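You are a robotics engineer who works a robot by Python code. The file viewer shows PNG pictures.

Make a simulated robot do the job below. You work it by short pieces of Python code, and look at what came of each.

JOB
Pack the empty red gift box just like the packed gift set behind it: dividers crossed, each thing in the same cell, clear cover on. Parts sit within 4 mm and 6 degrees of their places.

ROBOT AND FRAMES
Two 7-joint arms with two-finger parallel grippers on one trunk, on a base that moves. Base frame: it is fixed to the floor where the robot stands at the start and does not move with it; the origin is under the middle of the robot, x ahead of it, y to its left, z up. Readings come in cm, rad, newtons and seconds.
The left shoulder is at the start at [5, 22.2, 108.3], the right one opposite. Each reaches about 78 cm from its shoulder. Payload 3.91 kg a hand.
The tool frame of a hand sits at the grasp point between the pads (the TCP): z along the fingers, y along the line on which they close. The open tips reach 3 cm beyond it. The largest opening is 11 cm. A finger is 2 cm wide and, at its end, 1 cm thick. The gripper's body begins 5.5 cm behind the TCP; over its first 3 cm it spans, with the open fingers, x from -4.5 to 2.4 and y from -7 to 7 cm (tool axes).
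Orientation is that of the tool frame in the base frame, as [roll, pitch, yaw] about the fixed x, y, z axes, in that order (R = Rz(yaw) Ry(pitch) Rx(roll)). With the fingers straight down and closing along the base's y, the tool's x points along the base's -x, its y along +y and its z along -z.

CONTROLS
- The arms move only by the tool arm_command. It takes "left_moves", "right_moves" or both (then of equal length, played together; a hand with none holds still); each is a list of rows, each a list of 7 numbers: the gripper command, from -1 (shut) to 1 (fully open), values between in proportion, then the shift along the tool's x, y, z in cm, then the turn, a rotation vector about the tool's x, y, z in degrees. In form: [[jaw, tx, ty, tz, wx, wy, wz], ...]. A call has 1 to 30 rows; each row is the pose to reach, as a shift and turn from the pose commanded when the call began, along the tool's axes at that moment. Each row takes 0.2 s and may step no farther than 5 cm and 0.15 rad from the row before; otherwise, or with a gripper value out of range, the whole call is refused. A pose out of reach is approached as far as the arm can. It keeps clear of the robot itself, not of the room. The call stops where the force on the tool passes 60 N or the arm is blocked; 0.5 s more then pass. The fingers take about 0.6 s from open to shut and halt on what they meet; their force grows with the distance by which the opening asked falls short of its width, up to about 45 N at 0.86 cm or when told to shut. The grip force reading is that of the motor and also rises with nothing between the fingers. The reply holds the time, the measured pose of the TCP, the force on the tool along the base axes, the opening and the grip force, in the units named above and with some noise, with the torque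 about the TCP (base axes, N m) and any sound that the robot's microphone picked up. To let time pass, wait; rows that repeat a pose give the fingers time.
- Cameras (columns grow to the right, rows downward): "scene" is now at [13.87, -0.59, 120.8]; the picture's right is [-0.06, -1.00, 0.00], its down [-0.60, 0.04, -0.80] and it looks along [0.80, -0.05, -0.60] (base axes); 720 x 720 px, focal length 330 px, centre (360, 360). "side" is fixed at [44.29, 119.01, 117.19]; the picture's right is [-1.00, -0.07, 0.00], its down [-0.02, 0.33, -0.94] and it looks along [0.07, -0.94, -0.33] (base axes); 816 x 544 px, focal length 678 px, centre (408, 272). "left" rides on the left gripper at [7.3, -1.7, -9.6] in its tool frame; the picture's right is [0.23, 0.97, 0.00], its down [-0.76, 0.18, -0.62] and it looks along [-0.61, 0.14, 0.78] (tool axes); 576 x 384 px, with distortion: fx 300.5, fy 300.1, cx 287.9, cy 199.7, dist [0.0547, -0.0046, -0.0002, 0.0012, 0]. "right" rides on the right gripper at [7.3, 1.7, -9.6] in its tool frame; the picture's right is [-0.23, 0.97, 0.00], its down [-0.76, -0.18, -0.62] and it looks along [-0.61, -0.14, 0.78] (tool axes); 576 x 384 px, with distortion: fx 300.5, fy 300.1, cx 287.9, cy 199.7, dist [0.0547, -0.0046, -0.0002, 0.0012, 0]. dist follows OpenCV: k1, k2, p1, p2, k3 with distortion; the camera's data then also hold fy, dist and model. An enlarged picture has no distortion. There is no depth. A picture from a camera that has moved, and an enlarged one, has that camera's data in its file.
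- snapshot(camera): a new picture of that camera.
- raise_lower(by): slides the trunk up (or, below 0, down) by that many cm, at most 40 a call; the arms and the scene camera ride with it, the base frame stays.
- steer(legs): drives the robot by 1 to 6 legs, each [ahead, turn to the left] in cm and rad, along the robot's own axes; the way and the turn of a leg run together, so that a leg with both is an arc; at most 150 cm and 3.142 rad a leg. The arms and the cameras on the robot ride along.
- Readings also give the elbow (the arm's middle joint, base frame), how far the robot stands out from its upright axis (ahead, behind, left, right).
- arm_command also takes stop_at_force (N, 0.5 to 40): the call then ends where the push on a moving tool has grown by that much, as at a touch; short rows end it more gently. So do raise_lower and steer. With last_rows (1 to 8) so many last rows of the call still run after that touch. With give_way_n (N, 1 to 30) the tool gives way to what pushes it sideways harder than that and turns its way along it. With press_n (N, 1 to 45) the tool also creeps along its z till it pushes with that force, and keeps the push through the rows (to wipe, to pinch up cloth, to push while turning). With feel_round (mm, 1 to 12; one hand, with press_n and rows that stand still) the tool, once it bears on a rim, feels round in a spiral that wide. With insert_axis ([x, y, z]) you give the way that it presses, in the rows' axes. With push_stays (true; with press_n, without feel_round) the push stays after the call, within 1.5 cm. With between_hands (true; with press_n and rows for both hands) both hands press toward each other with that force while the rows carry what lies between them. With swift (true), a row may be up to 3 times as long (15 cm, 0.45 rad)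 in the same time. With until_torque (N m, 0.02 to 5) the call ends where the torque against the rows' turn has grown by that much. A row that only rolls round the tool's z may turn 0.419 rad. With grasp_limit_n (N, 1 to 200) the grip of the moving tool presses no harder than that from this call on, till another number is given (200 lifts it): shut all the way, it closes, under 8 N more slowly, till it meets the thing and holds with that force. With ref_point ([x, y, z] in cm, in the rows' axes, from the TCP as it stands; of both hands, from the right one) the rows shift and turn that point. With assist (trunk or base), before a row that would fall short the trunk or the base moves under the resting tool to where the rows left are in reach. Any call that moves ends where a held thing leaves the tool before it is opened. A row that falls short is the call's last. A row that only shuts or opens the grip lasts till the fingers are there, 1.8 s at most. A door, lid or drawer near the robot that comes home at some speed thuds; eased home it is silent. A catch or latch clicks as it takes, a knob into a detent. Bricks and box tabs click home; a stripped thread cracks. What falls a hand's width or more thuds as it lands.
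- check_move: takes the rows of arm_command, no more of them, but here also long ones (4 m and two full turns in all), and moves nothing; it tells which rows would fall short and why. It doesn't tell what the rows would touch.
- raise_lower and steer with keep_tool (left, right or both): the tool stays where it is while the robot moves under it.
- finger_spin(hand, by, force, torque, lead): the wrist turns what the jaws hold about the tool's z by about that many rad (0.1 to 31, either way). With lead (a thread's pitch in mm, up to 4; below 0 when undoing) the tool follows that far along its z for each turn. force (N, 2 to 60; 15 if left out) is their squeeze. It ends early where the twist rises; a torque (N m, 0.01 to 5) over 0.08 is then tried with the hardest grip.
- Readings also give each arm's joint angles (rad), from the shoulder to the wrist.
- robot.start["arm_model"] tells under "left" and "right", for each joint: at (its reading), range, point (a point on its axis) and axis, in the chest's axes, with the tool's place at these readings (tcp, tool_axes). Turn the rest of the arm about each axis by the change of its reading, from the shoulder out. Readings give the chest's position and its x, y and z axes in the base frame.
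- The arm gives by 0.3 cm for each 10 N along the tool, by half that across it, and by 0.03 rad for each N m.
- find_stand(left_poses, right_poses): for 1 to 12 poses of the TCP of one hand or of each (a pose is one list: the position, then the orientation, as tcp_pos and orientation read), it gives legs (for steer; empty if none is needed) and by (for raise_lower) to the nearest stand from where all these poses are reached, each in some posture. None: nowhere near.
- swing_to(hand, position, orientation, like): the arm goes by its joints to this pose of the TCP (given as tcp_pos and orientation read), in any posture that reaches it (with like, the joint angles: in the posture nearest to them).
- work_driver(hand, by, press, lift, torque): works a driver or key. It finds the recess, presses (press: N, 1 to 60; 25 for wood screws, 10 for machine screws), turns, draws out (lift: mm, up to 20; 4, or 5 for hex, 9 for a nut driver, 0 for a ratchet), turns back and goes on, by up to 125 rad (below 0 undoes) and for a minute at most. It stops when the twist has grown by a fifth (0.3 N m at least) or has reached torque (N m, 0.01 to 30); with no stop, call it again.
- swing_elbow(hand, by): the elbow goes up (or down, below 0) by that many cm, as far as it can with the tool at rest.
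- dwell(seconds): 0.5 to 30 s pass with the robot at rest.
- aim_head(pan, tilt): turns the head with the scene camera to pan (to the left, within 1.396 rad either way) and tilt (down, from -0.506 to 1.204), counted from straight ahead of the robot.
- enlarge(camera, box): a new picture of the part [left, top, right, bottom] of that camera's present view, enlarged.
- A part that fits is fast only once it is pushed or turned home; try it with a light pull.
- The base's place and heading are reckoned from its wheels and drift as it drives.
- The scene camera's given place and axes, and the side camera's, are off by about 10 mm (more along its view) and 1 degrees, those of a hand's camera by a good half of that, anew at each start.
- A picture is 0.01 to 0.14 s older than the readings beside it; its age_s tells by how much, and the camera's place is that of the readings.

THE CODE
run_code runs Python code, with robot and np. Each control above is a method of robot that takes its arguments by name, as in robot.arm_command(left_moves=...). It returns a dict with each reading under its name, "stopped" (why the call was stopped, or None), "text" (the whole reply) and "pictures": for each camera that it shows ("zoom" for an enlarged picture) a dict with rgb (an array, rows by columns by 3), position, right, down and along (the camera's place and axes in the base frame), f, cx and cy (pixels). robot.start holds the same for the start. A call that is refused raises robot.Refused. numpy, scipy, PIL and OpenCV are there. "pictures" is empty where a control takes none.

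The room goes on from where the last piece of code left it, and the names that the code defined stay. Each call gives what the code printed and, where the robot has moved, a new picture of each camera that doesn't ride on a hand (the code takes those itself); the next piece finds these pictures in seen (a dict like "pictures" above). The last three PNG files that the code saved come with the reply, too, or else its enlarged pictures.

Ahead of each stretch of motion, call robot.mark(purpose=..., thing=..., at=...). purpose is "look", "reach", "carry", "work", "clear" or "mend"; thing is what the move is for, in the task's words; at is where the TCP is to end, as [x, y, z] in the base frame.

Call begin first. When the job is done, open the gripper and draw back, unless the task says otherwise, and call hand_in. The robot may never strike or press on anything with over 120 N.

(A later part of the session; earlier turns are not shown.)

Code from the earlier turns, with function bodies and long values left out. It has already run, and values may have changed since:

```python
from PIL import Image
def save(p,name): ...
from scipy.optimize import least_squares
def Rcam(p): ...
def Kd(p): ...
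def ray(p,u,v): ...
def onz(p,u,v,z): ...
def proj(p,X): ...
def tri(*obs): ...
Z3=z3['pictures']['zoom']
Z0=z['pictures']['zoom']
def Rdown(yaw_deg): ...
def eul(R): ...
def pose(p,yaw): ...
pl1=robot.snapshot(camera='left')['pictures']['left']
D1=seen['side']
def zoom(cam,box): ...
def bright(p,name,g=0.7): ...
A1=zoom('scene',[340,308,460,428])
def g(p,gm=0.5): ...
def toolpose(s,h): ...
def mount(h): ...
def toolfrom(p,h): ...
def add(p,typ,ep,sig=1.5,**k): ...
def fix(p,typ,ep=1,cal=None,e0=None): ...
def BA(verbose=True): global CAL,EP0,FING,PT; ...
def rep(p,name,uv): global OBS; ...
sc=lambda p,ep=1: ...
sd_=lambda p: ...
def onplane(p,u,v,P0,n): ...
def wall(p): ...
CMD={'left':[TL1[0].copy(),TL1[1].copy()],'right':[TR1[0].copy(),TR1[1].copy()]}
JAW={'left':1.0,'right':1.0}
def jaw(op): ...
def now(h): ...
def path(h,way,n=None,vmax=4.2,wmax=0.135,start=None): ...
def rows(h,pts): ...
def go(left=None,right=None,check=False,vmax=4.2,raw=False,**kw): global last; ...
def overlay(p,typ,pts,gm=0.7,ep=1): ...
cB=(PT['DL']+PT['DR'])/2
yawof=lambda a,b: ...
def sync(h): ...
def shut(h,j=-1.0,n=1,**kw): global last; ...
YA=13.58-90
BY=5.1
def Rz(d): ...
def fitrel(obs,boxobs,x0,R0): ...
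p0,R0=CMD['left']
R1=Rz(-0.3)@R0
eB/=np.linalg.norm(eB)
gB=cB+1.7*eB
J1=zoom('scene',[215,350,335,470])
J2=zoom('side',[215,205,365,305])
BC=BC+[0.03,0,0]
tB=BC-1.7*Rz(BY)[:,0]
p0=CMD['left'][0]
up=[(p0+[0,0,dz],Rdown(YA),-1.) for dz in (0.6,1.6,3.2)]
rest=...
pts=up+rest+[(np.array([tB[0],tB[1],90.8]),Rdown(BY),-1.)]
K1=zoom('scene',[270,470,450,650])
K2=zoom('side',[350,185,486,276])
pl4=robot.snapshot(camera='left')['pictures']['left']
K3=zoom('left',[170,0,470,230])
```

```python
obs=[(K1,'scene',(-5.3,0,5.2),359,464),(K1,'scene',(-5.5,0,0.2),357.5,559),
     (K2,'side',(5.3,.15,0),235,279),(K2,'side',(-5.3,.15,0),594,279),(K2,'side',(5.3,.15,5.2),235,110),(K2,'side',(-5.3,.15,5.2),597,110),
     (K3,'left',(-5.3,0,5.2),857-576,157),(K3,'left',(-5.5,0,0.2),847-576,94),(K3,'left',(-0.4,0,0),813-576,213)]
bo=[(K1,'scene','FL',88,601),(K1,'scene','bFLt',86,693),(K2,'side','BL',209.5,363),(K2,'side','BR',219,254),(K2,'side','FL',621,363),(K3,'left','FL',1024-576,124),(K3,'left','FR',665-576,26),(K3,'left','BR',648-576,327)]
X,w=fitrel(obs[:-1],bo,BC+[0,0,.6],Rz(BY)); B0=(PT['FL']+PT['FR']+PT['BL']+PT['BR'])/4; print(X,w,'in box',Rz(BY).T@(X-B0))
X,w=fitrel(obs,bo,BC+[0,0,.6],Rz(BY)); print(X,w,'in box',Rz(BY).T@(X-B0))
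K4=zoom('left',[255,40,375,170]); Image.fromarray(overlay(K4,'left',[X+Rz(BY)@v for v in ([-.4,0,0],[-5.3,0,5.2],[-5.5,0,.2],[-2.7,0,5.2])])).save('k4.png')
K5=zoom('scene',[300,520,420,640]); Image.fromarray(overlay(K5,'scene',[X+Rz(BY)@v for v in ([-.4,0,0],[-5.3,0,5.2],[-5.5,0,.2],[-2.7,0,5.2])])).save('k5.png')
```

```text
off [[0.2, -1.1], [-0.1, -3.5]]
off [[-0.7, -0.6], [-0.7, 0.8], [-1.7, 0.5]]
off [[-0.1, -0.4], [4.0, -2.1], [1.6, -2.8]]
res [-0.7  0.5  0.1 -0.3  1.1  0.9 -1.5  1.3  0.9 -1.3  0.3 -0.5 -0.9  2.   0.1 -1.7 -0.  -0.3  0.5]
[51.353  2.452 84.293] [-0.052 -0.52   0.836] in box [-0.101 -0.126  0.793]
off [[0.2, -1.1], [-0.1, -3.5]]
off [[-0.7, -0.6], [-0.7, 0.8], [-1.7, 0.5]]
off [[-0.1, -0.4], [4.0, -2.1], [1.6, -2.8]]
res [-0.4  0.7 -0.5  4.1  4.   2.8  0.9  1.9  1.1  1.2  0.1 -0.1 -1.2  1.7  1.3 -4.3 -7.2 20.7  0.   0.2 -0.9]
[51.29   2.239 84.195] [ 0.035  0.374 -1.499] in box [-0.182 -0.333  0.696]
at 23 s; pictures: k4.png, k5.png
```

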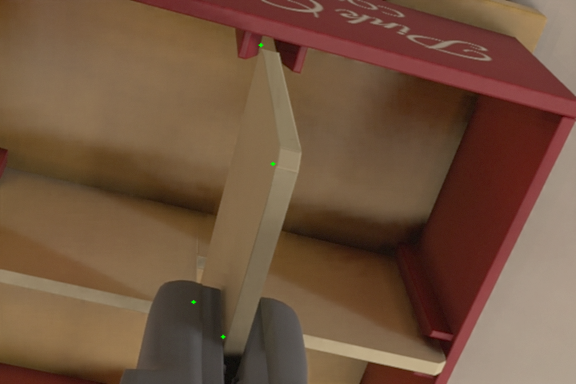

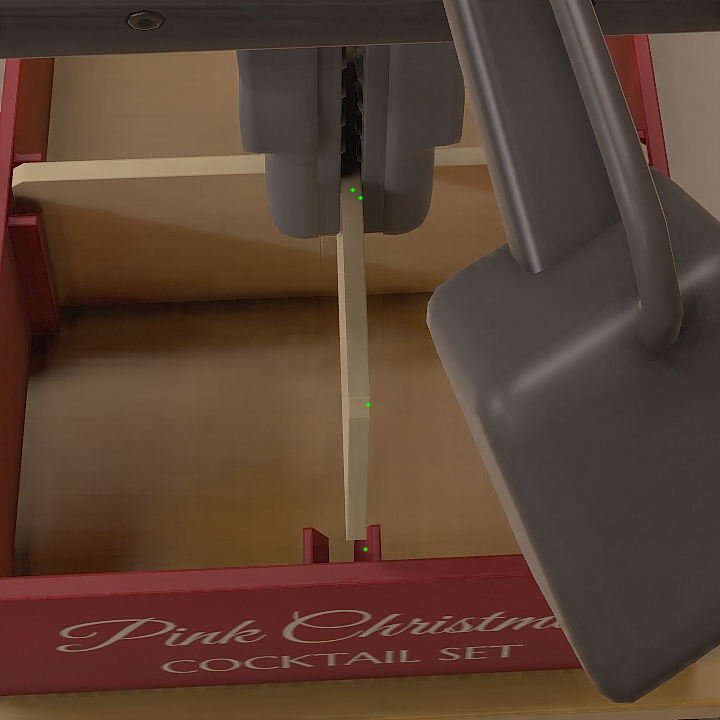

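```python
p0,R0=CMD['left']; R1=Rz(-0.35)@R0; d=Rz(BY)@[0.07,0.18,0]
pts=[(p0+d+[0,0,-dz],R1,-1.) for dz in [0.15]+list(np.arange(0.5,5.1,0.5))+[5.3,5.5,5.7,5.85]]
go(pts,raw=True,stop_at_force=7)
pB=p0+d
K1=zoom('scene',[270,480,450,660]); bright(K1,'k1.png')
K2=zoom('side',[350,195,486,286]); Image.fromarray(overlay(K2,'side',['FL','FR','BL','BR',BC+Rz(BY)@[5.3,0,0.36],BC+Rz(BY)@[-5.3,0,0.36]])).save('k2.png')
```

```text
rows 15 stopped: stopped in row 15 (left hand): the force on the tool changed by as much as was asked; the commanded pose now lies on the row's line, as far along as the tool got t 27.1
left at [49.943  2.493 85.103] err [ 0.111 -0.128  0.153] [ 0.211 -0.037  0.418] F [1.0, 0.1, 0.8] Tq [0.01, 0.02, 0.0] open 0.17 grip 45.2 elbow [53.17, 30.86, 108.94] wall 78.0 q [1.592, 0.195, -1.74, 2.056, 1.511, -1.421, 1.848]
chest [21.48, 1.11, 108.4]
FL 622.7 302.7; FR 595.6 192.3; BL 210.2 303.8; BR 219.7 193.4;
at 27 s; pictures: scene, side, k1.png, k2.png
```

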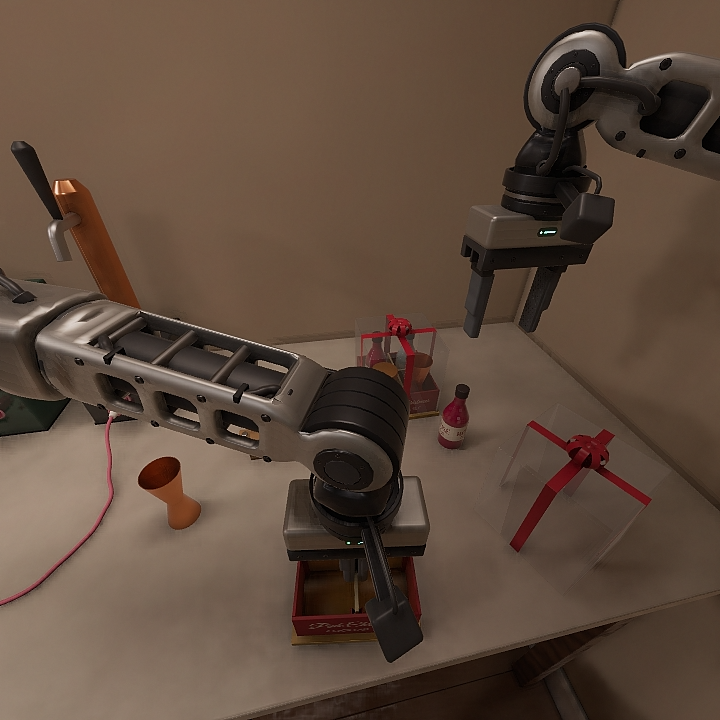

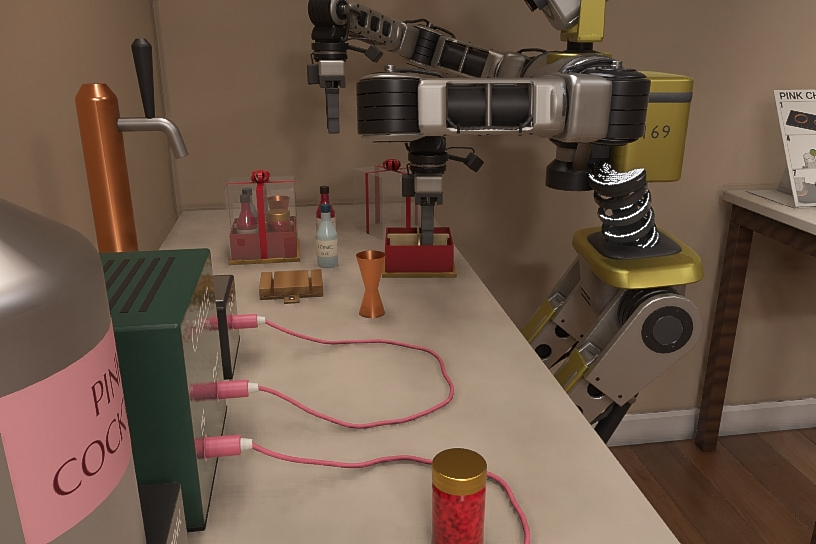

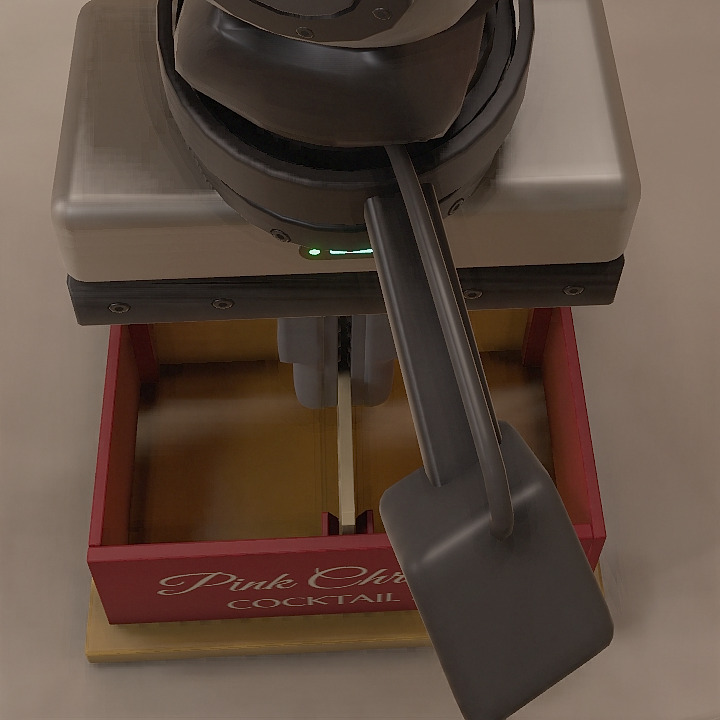

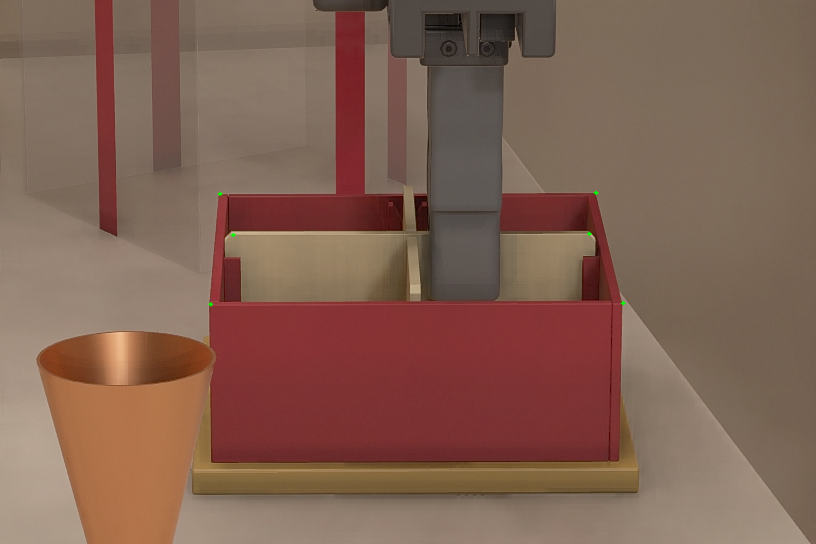

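```python
MC=(PT['mBL']+PT['mFR'])/2; dd=PT['mBL']-PT['mFR']; MY=np.degrees(np.arctan2(dd[1],dd[0]))-45; print(MC,MY)
for n,a,b in [('jar',(268,368),(401,236)),('rose',(222,146),(249,160)),('tonic',(419,130),(258,129)),('jigger',(478,309),(400,172))]:
    X,e_=tri((sc(A1),*a),(sd_(Z3),*b)); print(n,X,e_,'in box',Rz(MY).T@(X-MC))
M1=zoom('scene',[110,430,230,550]); bright(M1,'m1.png')
M2=zoom('side',[305,238,441,329]); bright(M2,'m2.png')
M3=zoom('side',[215,160,335,270]); bright(M3,'m3.png')
```

```text
[81.031 -2.689 83.538] 13.74278005908652
jar [77.54  -0.594 86.639] [0.043 0.043] in box [-2.894  2.865  3.101]
rose [83.148  0.822 90.05 ] [0.093 0.093] in box [2.89  2.908 6.512]
tonic [84.5   -4.815 90.028] [0.033 0.033] in box [ 2.864 -2.888  6.49 ]
jigger [78.942 -6.216 87.919] [0.033 0.033] in box [-2.868 -2.929  4.381]
at 27 s; pictures: m1.png, m2.png, m3.png
```

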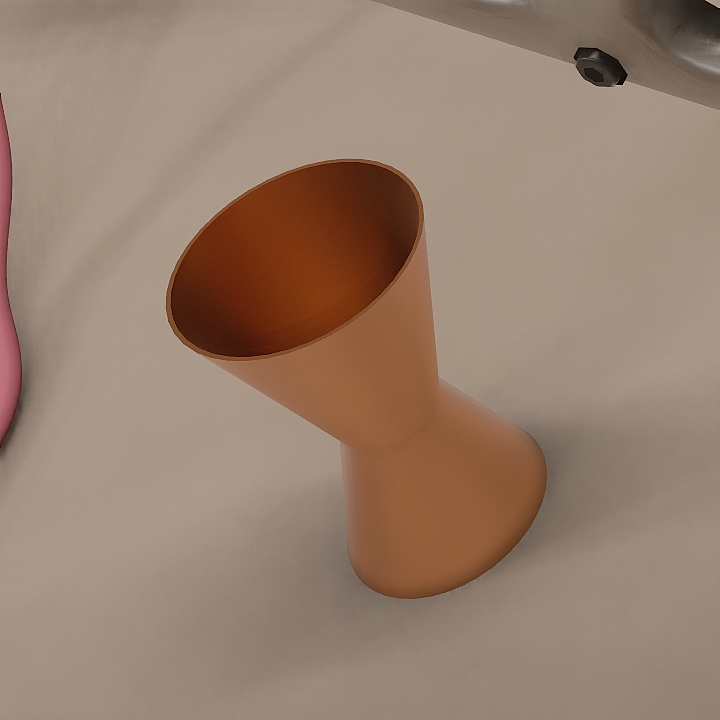

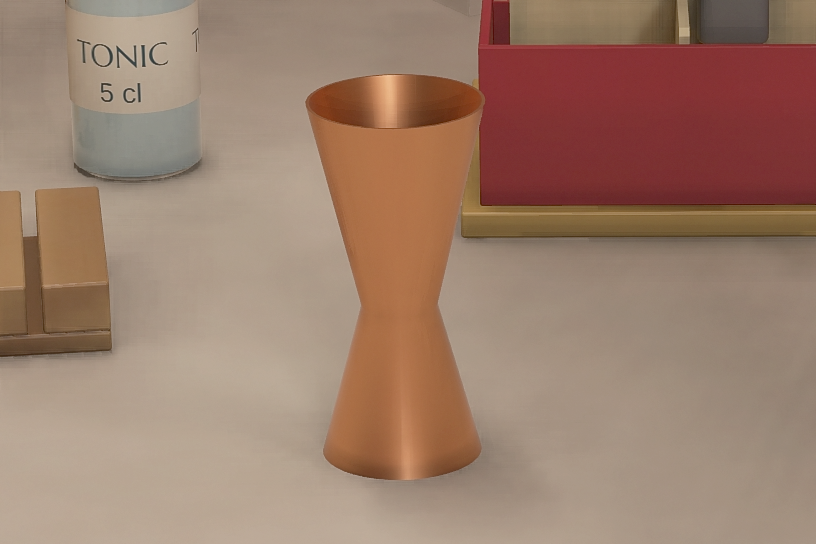

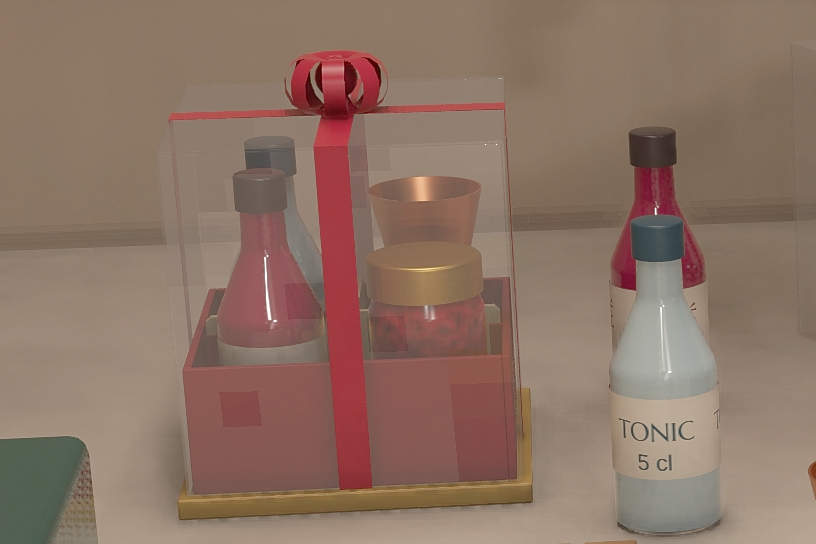

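```python
def wid(p,X,px): return px*((X-p['position'])@p['along'])/p['f']
JG,e_=tri((sc(M1),295,260),(sd_(M2),395,101)); print('jigger top',JG,e_,'d',wid(sd_(M2),JG,179),'bottom d',wid(sd_(M2),JG-[0,0,9],158),'waist',wid(sd_(M2),JG-[0,0,5],78))
print('model jigger d',wid(sd_(M3),np.array([78.94,-6.2,87.9]),113),'model jar d',wid(sd_(M3),np.array([77.54,-.6,86.6]),116))
print('cap d',wid(sd_(M3),PT['ton'],52),'bottle d',wid(sd_(M3),PT['ton']-[0,0,6],108),'cap h',wid(sd_(M3),PT['ton'],40))
JR=onz(sd_(Z0),361,194,85.93); print('jar',JR,wid(sd_(Z0),JR,241))
# machine front and plugs near the jar
for n,uv,z_ in [('chiller foot',(205,528),78),('chiller top',(180,325),97),('cable',(430,462),78.2),('cable',(500,480),78.2),('cable',(528,540),78.2)]: print(n,onz(sd_(D1),*uv,z_))
for n,uv in [('chiller foot R',(497,211)),('plug',(541,222))]: print(n,onz(fix(pl1,'left'),*uv,79))
def cell(sx,sy): return BC+Rz(BY)@[2.88*sx,2.88*sy,0]
for s in [(-1,1),(-1,-1),(1,1),(1,-1)]: print(s,cell(*s))
for yaw in (20,50,80):
    wl=[(np.array([49.9,2.6,96]),Rdown(5),0),(np.array([JR[0],JR[1],94]),Rdown(yaw),0),(np.array([JR[0],JR[1],87]),Rdown(yaw),0)]
    pts=[(w[0],w[1],w[2]) for w in wl]; print(yaw,robot.check_move(left_moves=rows('left',pts))['text'])
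```

```text
jigger top [56.897 25.247 87.027] [0.046 0.046] d 4.358766161148521 bottom d 3.96231176106682 waist 1.9308658067559745
model jigger d 4.371135332989153 model jar d 4.315820406058593
cap d 1.8496972631697817 bottle d 3.904975606944787 cap h 1.4228440485921399
jar [43.608 73.921 85.93 ] 4.230678953121676
chiller foot [64.778 73.254 78.   ]
chiller top [64.387 74.17  97.   ]
cable [46.358 62.682 78.2  ]
cable [39.747 64.987 78.2  ]
cable [37.841 72.797 78.2  ]
chiller foot R [66.916 65.157 79.   ]
plug [66.5   73.438 79.   ]
(-1, 1) [48.347  5.199 83.499]
(-1, -1) [48.859 -0.538 83.499]
(1, 1) [54.085  5.711 83.499]
(1, -1) [54.597 -0.026 83.499]
20 every row is in reach
50 every row is in reach
80 every row is in reach
at 27 s; pictures: scene, side
```

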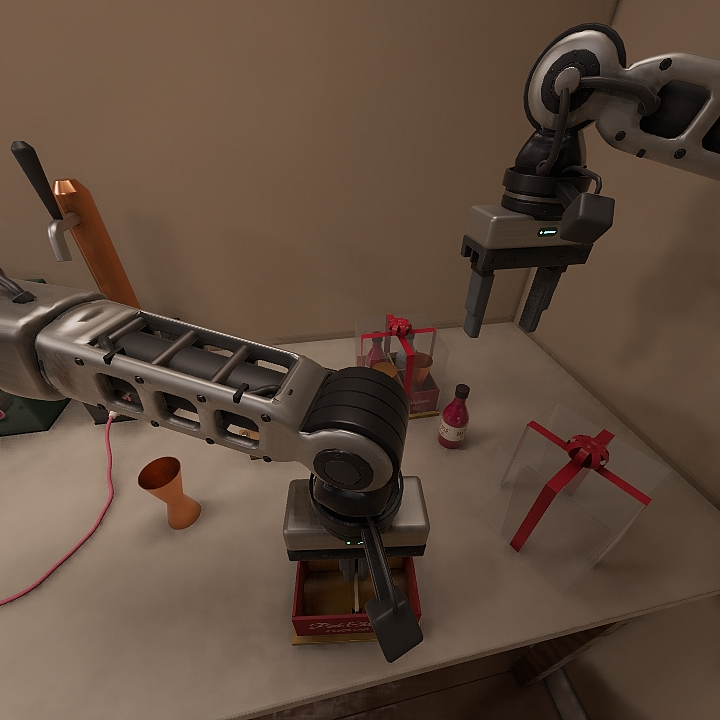

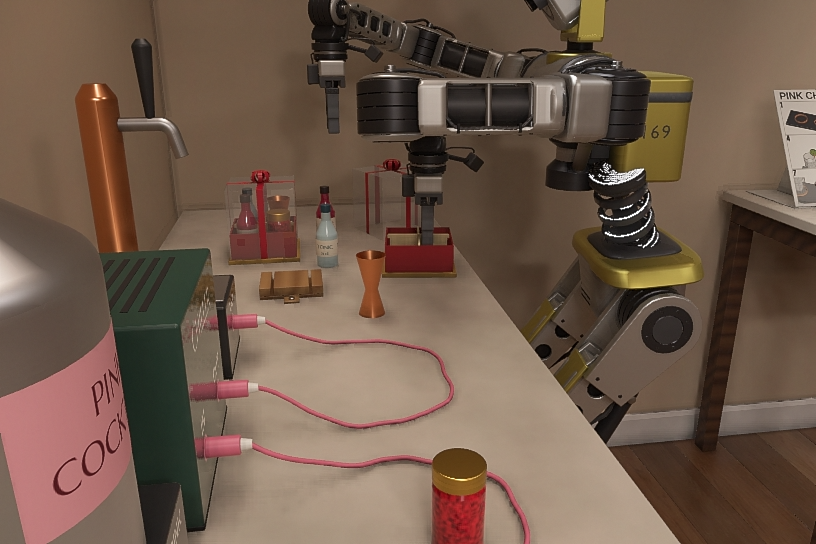

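```python
CMD['left']=[np.array([pB[0],pB[1],85.1]),R1]; p0=CMD['left'][0]
robot.mark(purpose='clear',thing='slot-down divider',at=[float(p0[0]),float(p0[1]),89.5])
go([(p0,R1,jaw(1.6)),(p0+[0,0,0.3],R1,jaw(2.0)),(p0+[0,0,2.0],R1,jaw(2.2)),(p0+[0,0,4.5],R1,jaw(2.4))],raw=True)
robot.mark(purpose='reach',thing='jar',at=[float(JR[0]),float(JR[1]),87.2])
go([(np.array([50.5,11,95.]),Rdown(5),jaw(3.5)),(np.array([51.,38,97.]),Rdown(8),jaw(6)),(np.array([45.5,67,95.]),Rdown(12),jaw(7)),(np.array([JR[0],JR[1],91.5]),Rdown(13),jaw(7))])
N1=zoom('left',[190,30,410,220]); N0=robot.snapshot(camera='left')['pictures']['left']
Image.fromarray(np.hstack([g(N0,.7),overlay(N1,'left',[JR])])).save('n1.png')
N2=zoom('side',[330,340,600,544]); Image.fromarray(overlay(N2,'side',[JR])).save('n2.png')
K1=zoom('scene',[275,485,440,650]); Image.fromarray(overlay(K1,'scene',['FL','FR','BL','BR'])).save('k1.png')
```

```text
rows 4 stopped: None t 28.5
left at [49.889  2.5   89.652] err [ 0.057 -0.121  0.052] [0.183 0.045 0.431] F [0.2, -0.5, 1.0] Tq [0.02, 0.01, 0.01] open 2.37 grip 0.1 elbow [52.99, 31.15, 111.06] wall 78.3 q [1.663, 0.208, -1.637, 2.07, 1.627, -1.489, 1.841]
chest [21.48, 1.11, 108.4]
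rows 20 stopped: None t 33.0
left at [43.175 73.757 91.655] err [-0.433 -0.164  0.155] [ 0.129 -0.064 -0.056] F [-0.7, 0.0, 0.3] Tq [0.01, -0.01, 0.01] open 6.97 grip 0.1 elbow [22.39, 53.53, 108.57] wall 107.2 q [1.527, 1.583, -1.438, 0.988, 1.522, -1.642, -0.476]
chest [21.48, 1.1, 108.36]


FL 73.7 590.6; FR 639.9 563.8; BL 126.6 56.4; BR 559.3 42.2;
at 33 s; pictures: scene, side, n1.png, n2.png, k1.png
```

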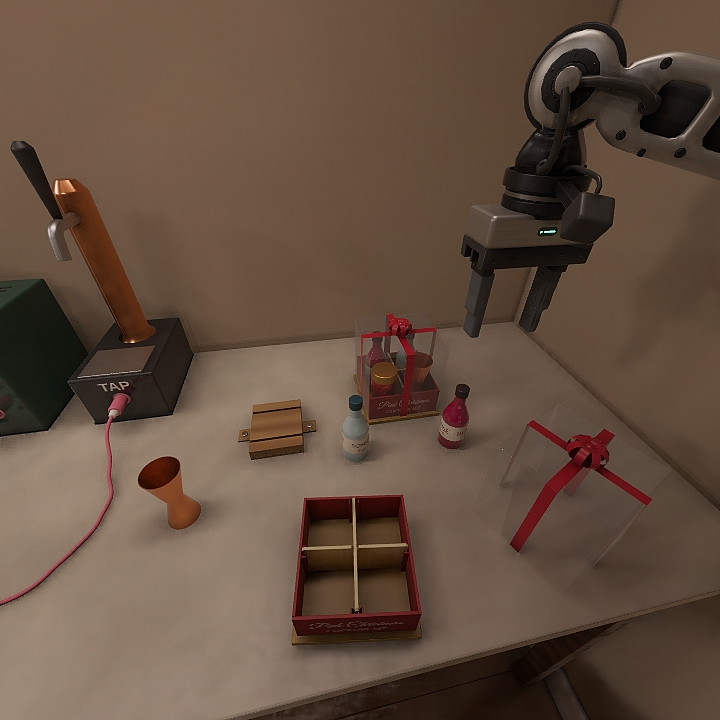

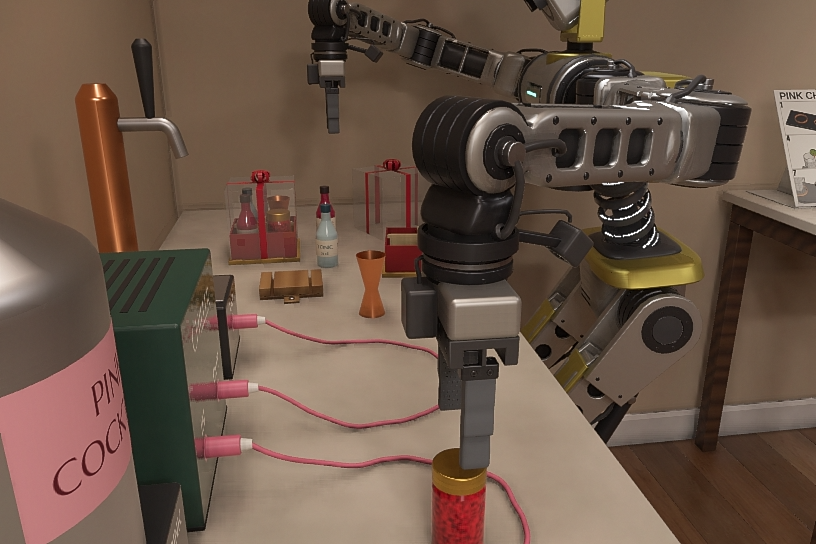

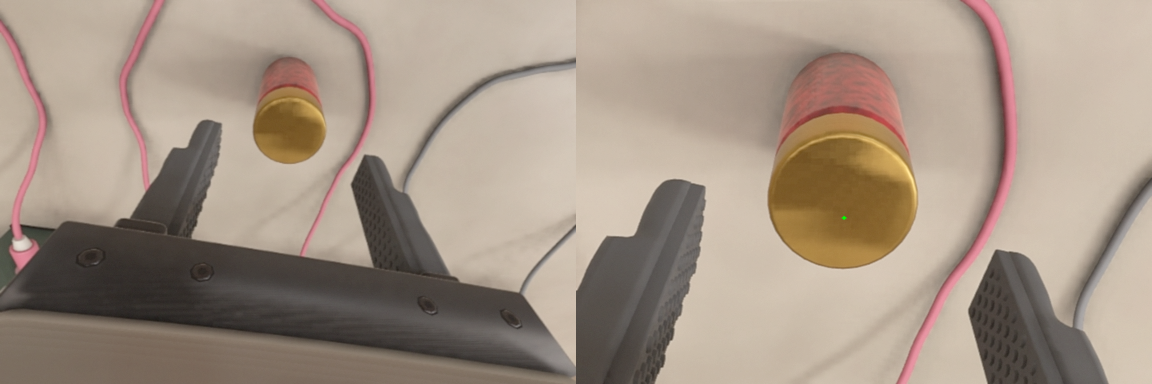

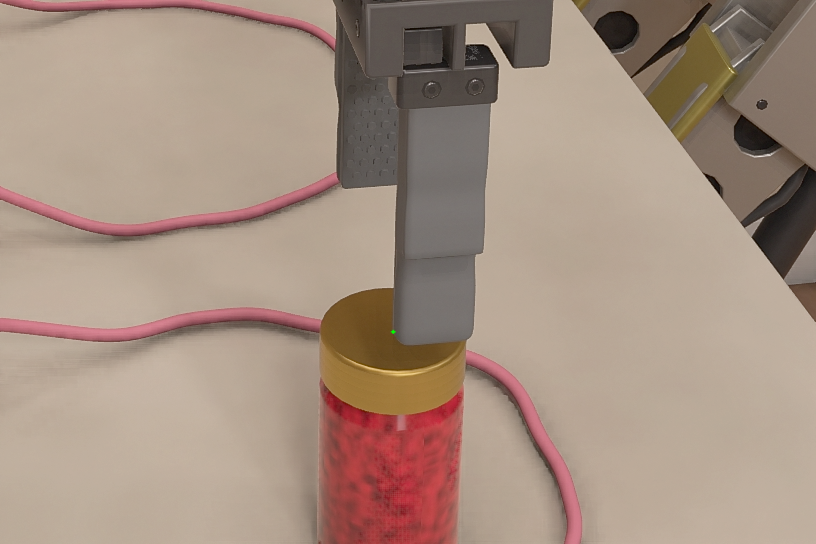

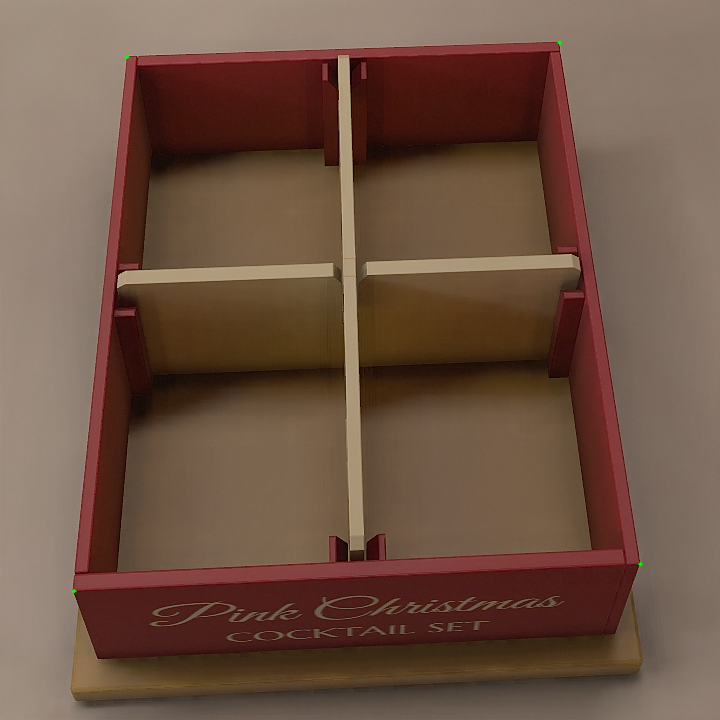

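```python
def circ(p,uvs,z):
    P=np.array([onz(p,u,v,z) for u,v in uvs])[:,:2]
    s=least_squares(lambda x: np.linalg.norm(P-x[:2],axis=1)-x[2],np.r_[P.mean(0),2.]); return np.r_[s.x[:2],z],s.x[2]
lf=lambda p: fix(p,'left'); rt=lambda p: fix(p,'right')
T=toolfrom(N0,'left')
for z_ in (85.6,85.85,86.1):
    c,r=circ(lf(N1),[(193,203),(341,203),(267,268),(267,131),(213,250),(321,250)],z_); print(c,2*r,'rel',c-T[0],'side',onz(sd_(Z0),361,194,z_))
print(T[0],last['left_tcp_pos'],CMD['left'][0])
print('finger tip in side',proj(sd_(N2),T[0]+T[1]@[0,4.2,3]),'seen (434,342)')
```

```text
[43.437 73.816 85.6  ] 4.2796298845604674 rel [ 0.262  0.059 -6.055] side [43.605 73.447 85.6  ]
[43.326 73.761 85.85 ] 4.213535017759736 rel [ 0.151  0.004 -5.805] side [43.607 73.806 85.85 ]
[43.215 73.706 86.1  ] 4.147440150965037 rel [ 0.04  -0.051 -5.555] side [43.61  74.165 86.1  ]
[43.175 73.757 91.655] [43.16, 73.82, 91.61] [43.608 73.921 91.5  ]
finger tip in side [[446.053 334.032]] seen (434,342)
at 33 s; pictures: none, as the robot has not moved
```

```python
p0,R0=CMD['left']
go([(p0+[0.18,0.01,-4.7],R0,jaw(5.6))],vmax=2.0)
shut('left',grasp_limit_n=25)
N3=zoom('left',[190,60,410,240]); bright(N3,'n3.png')
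N4=zoom('side',[330,340,600,544]); bright(N4,'n4.png')
```

```text
rows 3 stopped: None t 33.9
left at [43.449 73.642 86.982] err [-0.339 -0.289  0.182] [ 0.15   0.059 -0.126] F [-0.1, 0.0, 1.3] Tq [0.01, -0.02, -0.02] open 5.54 grip 0.0 elbow [22.97, 53.59, 108.14] wall 107.1 q [1.421, 1.573, -1.52, 0.976, 1.625, -1.487, -0.478]
chest [21.48, 1.11, 108.36]
stopped None open 4.19 grip 21.6 F [-0.3, 0.5, 0.9] Tq [-0.03, 0.02, -0.02] [43.452 73.618 86.973]
at 35 s; pictures: scene, side, n3.png, n4.png
```

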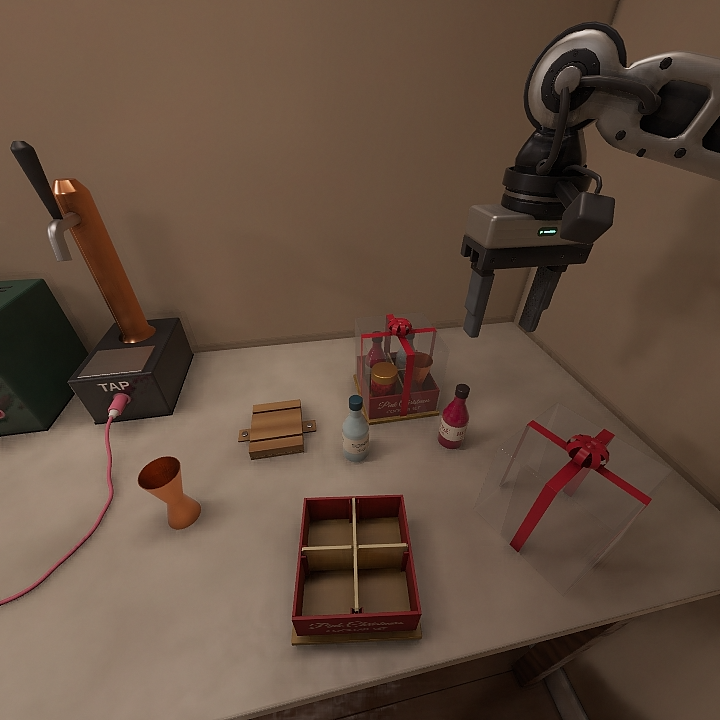

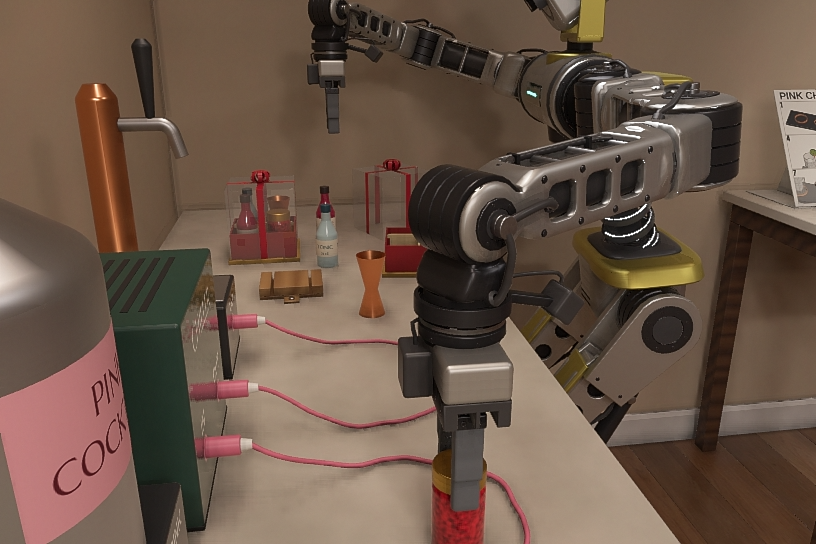

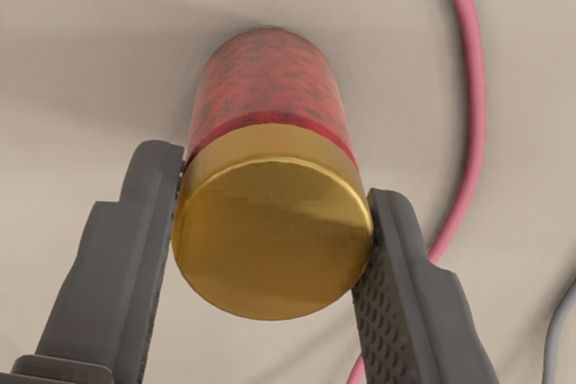

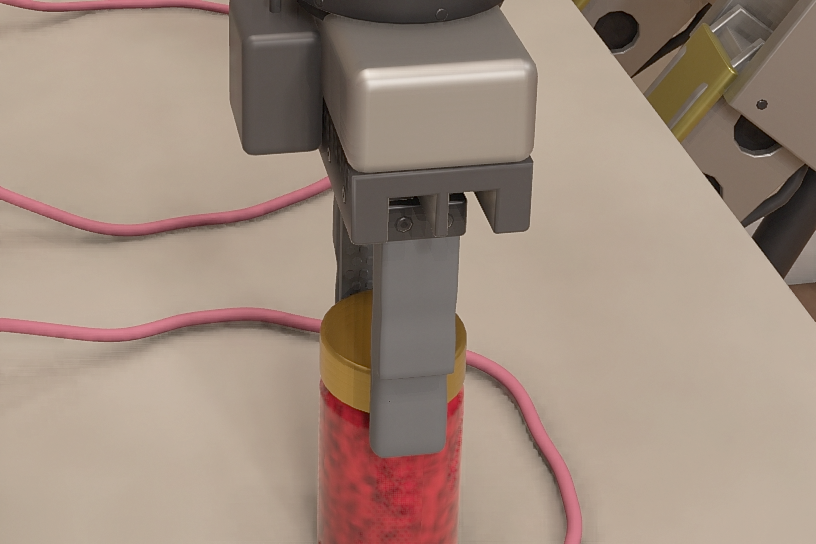

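```python
T=toolfrom(N3,'left'); c,r=circ(lf(N3),[(172,238),(373,240),(272,321),(272,160),(200,294),(345,296)],85.85); print('in hand',T[1].T@(c-T[0]),2*r)
cj=cell(-1,1)
robot.mark(purpose='carry',thing='jar',at=[float(cj[0]),float(cj[1]),87.6])
p0,R0=CMD['left']
go([(p0+[0,-0.3,4.],R0,-1),(np.array([45.,64,97.]),Rdown(12),-1),(np.array([48.,36,98.5]),Rdown(8),-1),(np.array([cj[0],cj[1]+3,96.5]),Rdown(BY),-1),(np.array([cj[0],cj[1],93.5]),Rdown(BY),-1)])
K1=zoom('scene',[250,480,430,660]); bright(K1,'k1.png')
K2=zoom('side',[350,175,500,275]); bright(K2,'k2.png')
K3=zoom('left',[170,0,470,230]); bright(K3,'k3.png')
```

```text
in hand [0.051 0.074 1.123] 4.130897505732435
rows 21 stopped: None t 39.9
left at [48.24   4.928 93.521] err [-0.108 -0.272  0.021] [ 0.148 -0.285  0.429] F [-0.4, 1.1, -1.6] Tq [0.01, 0.01, 0.0] open 4.19 grip 22.0 elbow [52.06, 33.85, 111.27] wall 81.1 q [1.667, 0.293, -1.494, 2.173, 1.702, -1.607, 1.876]
chest [21.45, 1.12, 108.22]
at 40 s; pictures: scene, side, k1.png, k2.png, k3.png
```

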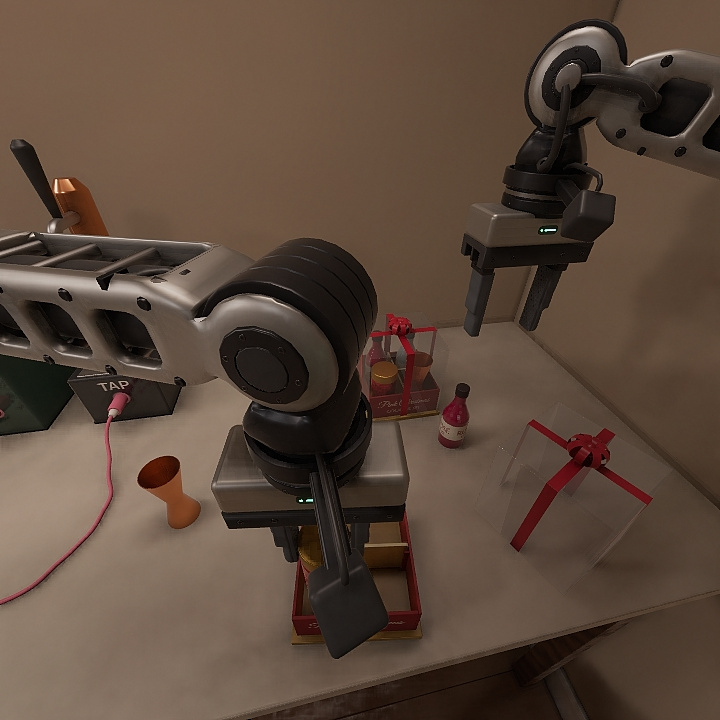

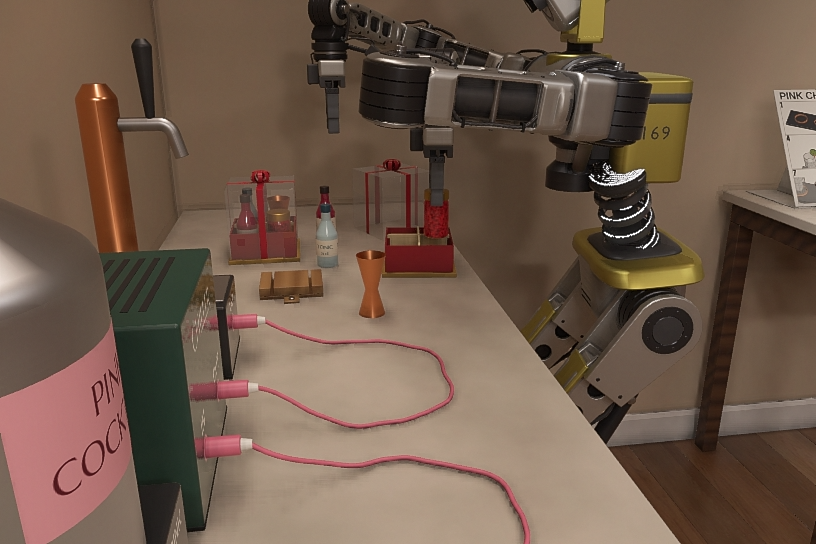

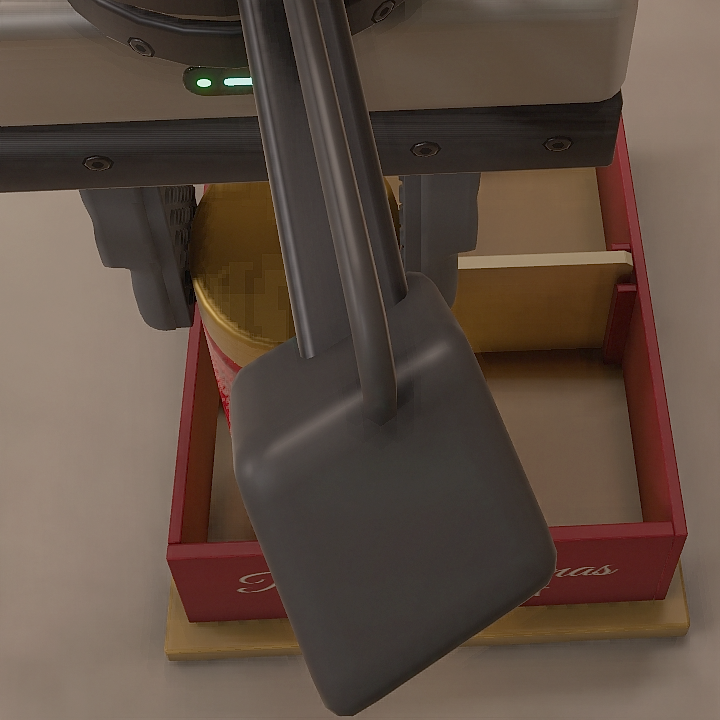

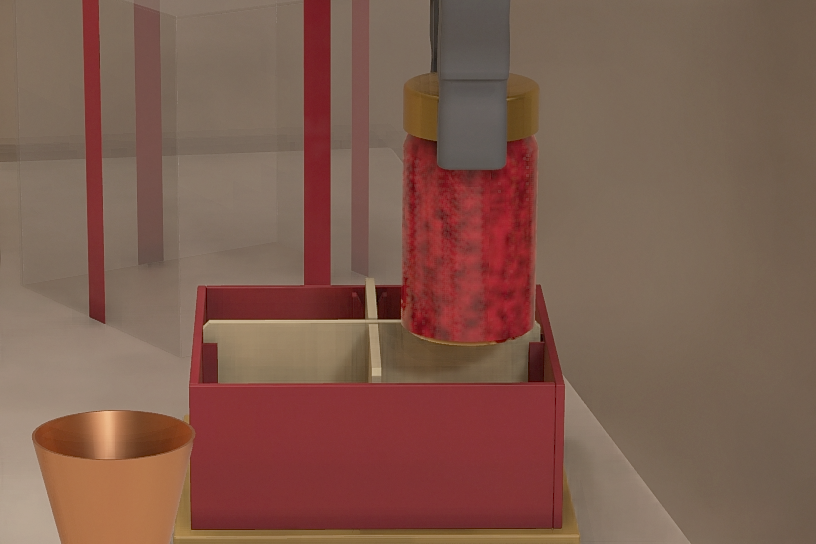

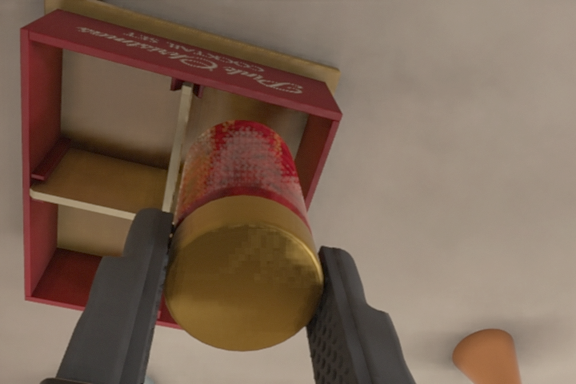

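```python
def boxfit(obs,z=83.5):
    loc={'FL':(-1,1),'FR':(-1,-1),'BL':(1,1),'BR':(1,-1)}
    def res(x): return np.concatenate([proj(p,np.r_[x[:2],z]+Rz(x[2])@np.r_[5.872*np.array(loc[n]),0])[0]-[u,v] for p,n,u,v in obs])
    s=least_squares(res,[BC[0],BC[1],BY]); print('box',s.x,'res',res(s.x).round(1)); return s.x
boxfit([(sc(K1),'FL',166,560),(sc(K1),'FR',688,534),(sd_(K2),'BL',190,383),(sd_(K2),'FL',564,383),(sd_(K2),'BR',198,285)])
bh=boxfit([(lf(K3),'FL',342,114),(lf(K3),'FR',21,28),(lf(K3),'BR',25,300)])
X,e_=tri((sc(K1),296.5,250),(sd_(K2),471.5,90)); print('lid',X,e_,Rz(BY).T@(X-BC))
Xb=onplane(sd_(K2),467,322,X,np.array([0,1.,0])); print('bottom',Xb,Rz(BY).T@(Xb-BC))
T=toolfrom(K3,'left'); c,r=circ(lf(K3),[(165,281),(322,284),(243,351),(243,222)],T[0][2]-1.12); print('hand cam',c,r,Rz(bh[2]).T@(c-np.r_[bh[:2],0]))
```

```text
box [51.456  2.59   5.129] res [ 0.7 -0.8  0.   0.7 -0.5  2.2  1.4  0.7 -0.5  0.3]
box [51.426  2.578  5.021] res [ 0.7  0.2 -0.7  0.1  0.  -0.2]
lid [48.15   4.903 92.079] [0.105 0.105] [-3.103  2.602  8.579]
bottom [48.296  4.903 84.576] [-2.958  2.589  1.076]
hand cam [48.177  4.981 92.401] 2.070703068930114 [-3.026  2.678 92.401]
at 40 s; pictures: none, as the robot has not moved
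```

```python
BC=np.array([51.456,2.59,83.5])
def setdown(h,dxy,drop,force=4,R=None):
    p0,R0=CMD[h]; R=R0 if R is None else R; d=Rz(BY)@[dxy[0],dxy[1],0]
    zs=[0.3]+list(np.arange(0.8,drop-0.5,0.5))+list(drop+np.array([-0.45,-0.25,-0.08,0.08,0.22,0.35]))
    pts=[(p0+d+[0,0,-dz],R,JAW[h]) for dz in zs]
    go(**{h:pts},raw=True,stop_at_force=force)
    if last['stopped']: CMD[h]=[np.r_[(p0+d)[:2],(CMD[h][0][2]+last[h+'_tcp_pos'][2])/2],R]
setdown('left',(0.13,0.24),5.92)
K2=zoom('side',[350,185,500,285]); Image.fromarray(overlay(K2,'side',[cell(-1,1)+[0,0,3.1]])).save('k2.png')
K3=zoom('left',[150,0,470,230]); Image.fromarray(overlay(K3,'left',['FL','FR',cell(-1,1)+[0,0,3.1]])).save('k3.png')
```

```text
rows 17 stopped: stopped in row 16 (left hand): the force on the tool changed by as much as was asked; the commanded pose now lies on the row's line, as far along as the tool got t 43.5
left at [48.384  5.217 87.847] err [-0.072 -0.233  0.617] [ 0.163 -0.242  0.408] F [0.4, -0.3, 0.6] Tq [0.02, 0.01, 0.02] open 4.19 grip 22.2 elbow [52.23, 33.95, 108.0] wall 81.2 q [1.56, 0.305, -1.618, 2.185, 1.531, -1.538, 1.873]
chest [21.45, 1.11, 108.22]

FL 382.6 165.1; FR -48.4 57.3;
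at 43 s; pictures: scene, side, k2.png, k3.png
```

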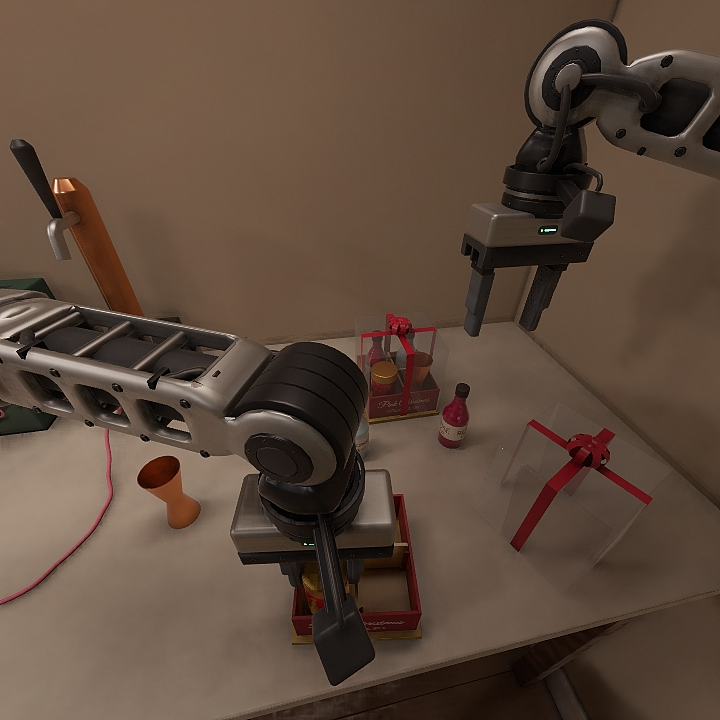

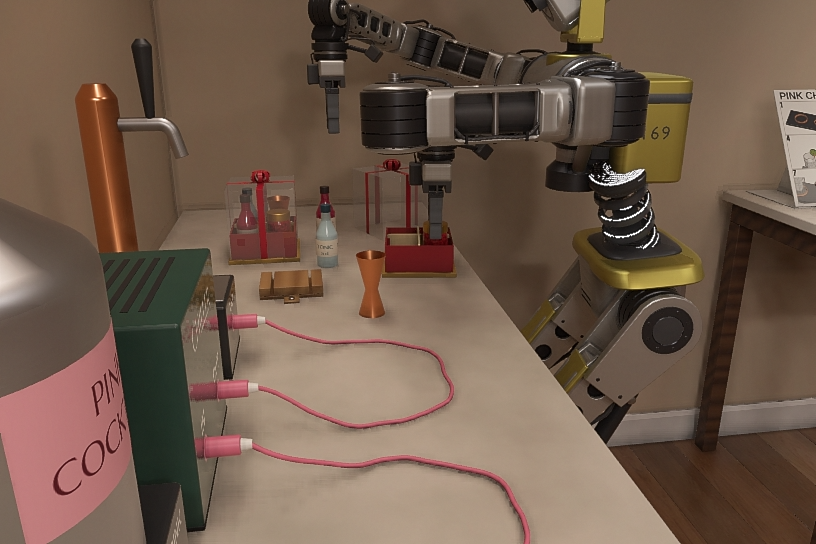

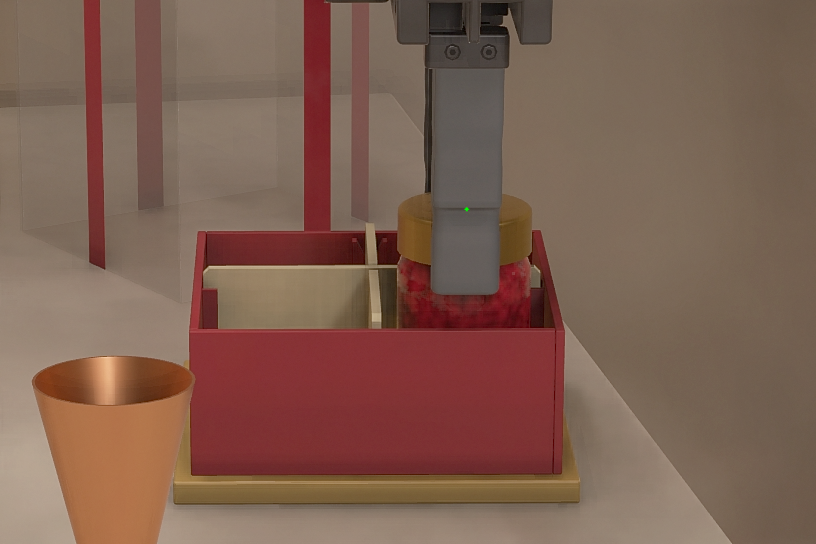

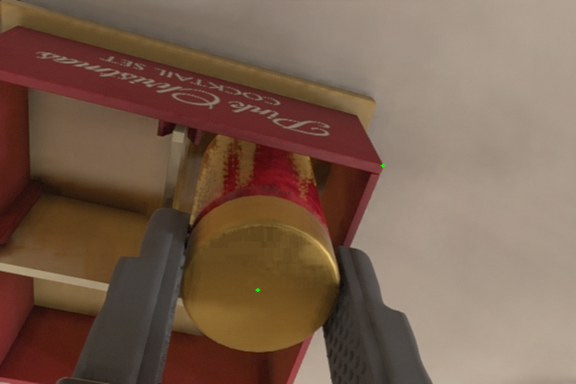

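```python
CMD['left'][0]=CMD['left'][0]+[-0.07,-0.2,0]; CMD['left'][1]=Rz(0.3)@CMD['left'][1]
p0,R1=CMD['left']
robot.mark(purpose='clear',thing='jar',at=[float(p0[0]),float(p0[1]),91.5])
go([(p0,R1,jaw(5.4)),(p0,R1,jaw(5.6)),(p0+[0,0,1.5],R1,jaw(5.8)),(p0+[0,0,3.8],R1,jaw(6))],raw=True)
robot.mark(purpose='reach',thing='jigger',at=[float(JG[0]),float(JG[1]),88.5])
go([(np.array([51.,11.,94.5]),Rdown(-8),jaw(6.5)),(np.array([JG[0]-0.5,JG[1]-1.5,94.]),Rdown(-37),jaw(6.5)),(np.array([JG[0],JG[1],92.2]),Rdown(BY-45),jaw(6.5))])
N1=zoom('left',[190,30,410,220]); Image.fromarray(overlay(N1,'left',[JG])).save('n1.png')
N2=zoom('side',[305,215,441,306]); Image.fromarray(overlay(N2,'side',[JG])).save('n2.png')
K1=zoom('scene',[275,485,440,650]); Image.fromarray(overlay(K1,'scene',['FL','FR','BL','BR',cell(-1,1)+[0,0,3.1]])).save('k1.png')
```

```text
rows 4 stopped: None t 45.0
left at [48.405  5.167 91.625] err [ 0.019 -0.083  0.027] [ 0.179 -0.223  0.004] F [0.0, 0.5, 0.1] Tq [0.0, -0.01, 0.0] open 6.01 grip 0.1 elbow [52.25, 33.63, 110.03] wall 80.9 q [1.625, 0.304, -1.529, 2.183, 1.641, -1.592, 1.873]
chest [21.45, 1.11, 108.22]
rows 7 stopped: None t 46.8
left at [56.967 25.228 92.162] err [ 0.07  -0.02  -0.038] [ 0.11  -0.33  -0.442] F [0.1, -1.3, 0.2] Tq [0.0, 0.01, -0.01] open 6.5 grip 0.0 elbow [40.6, 48.9, 108.19] wall 98.5 q [1.557, 0.958, -1.454, 2.091, 1.609, -1.665, 0.326]
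chest [21.45, 1.09, 108.27]


FL 73.0 589.5; FR 639.9 562.6; BL 126.1 55.0; BR 559.2 40.8;
at 47 s; pictures: scene, side, n1.png, n2.png, k1.png
```

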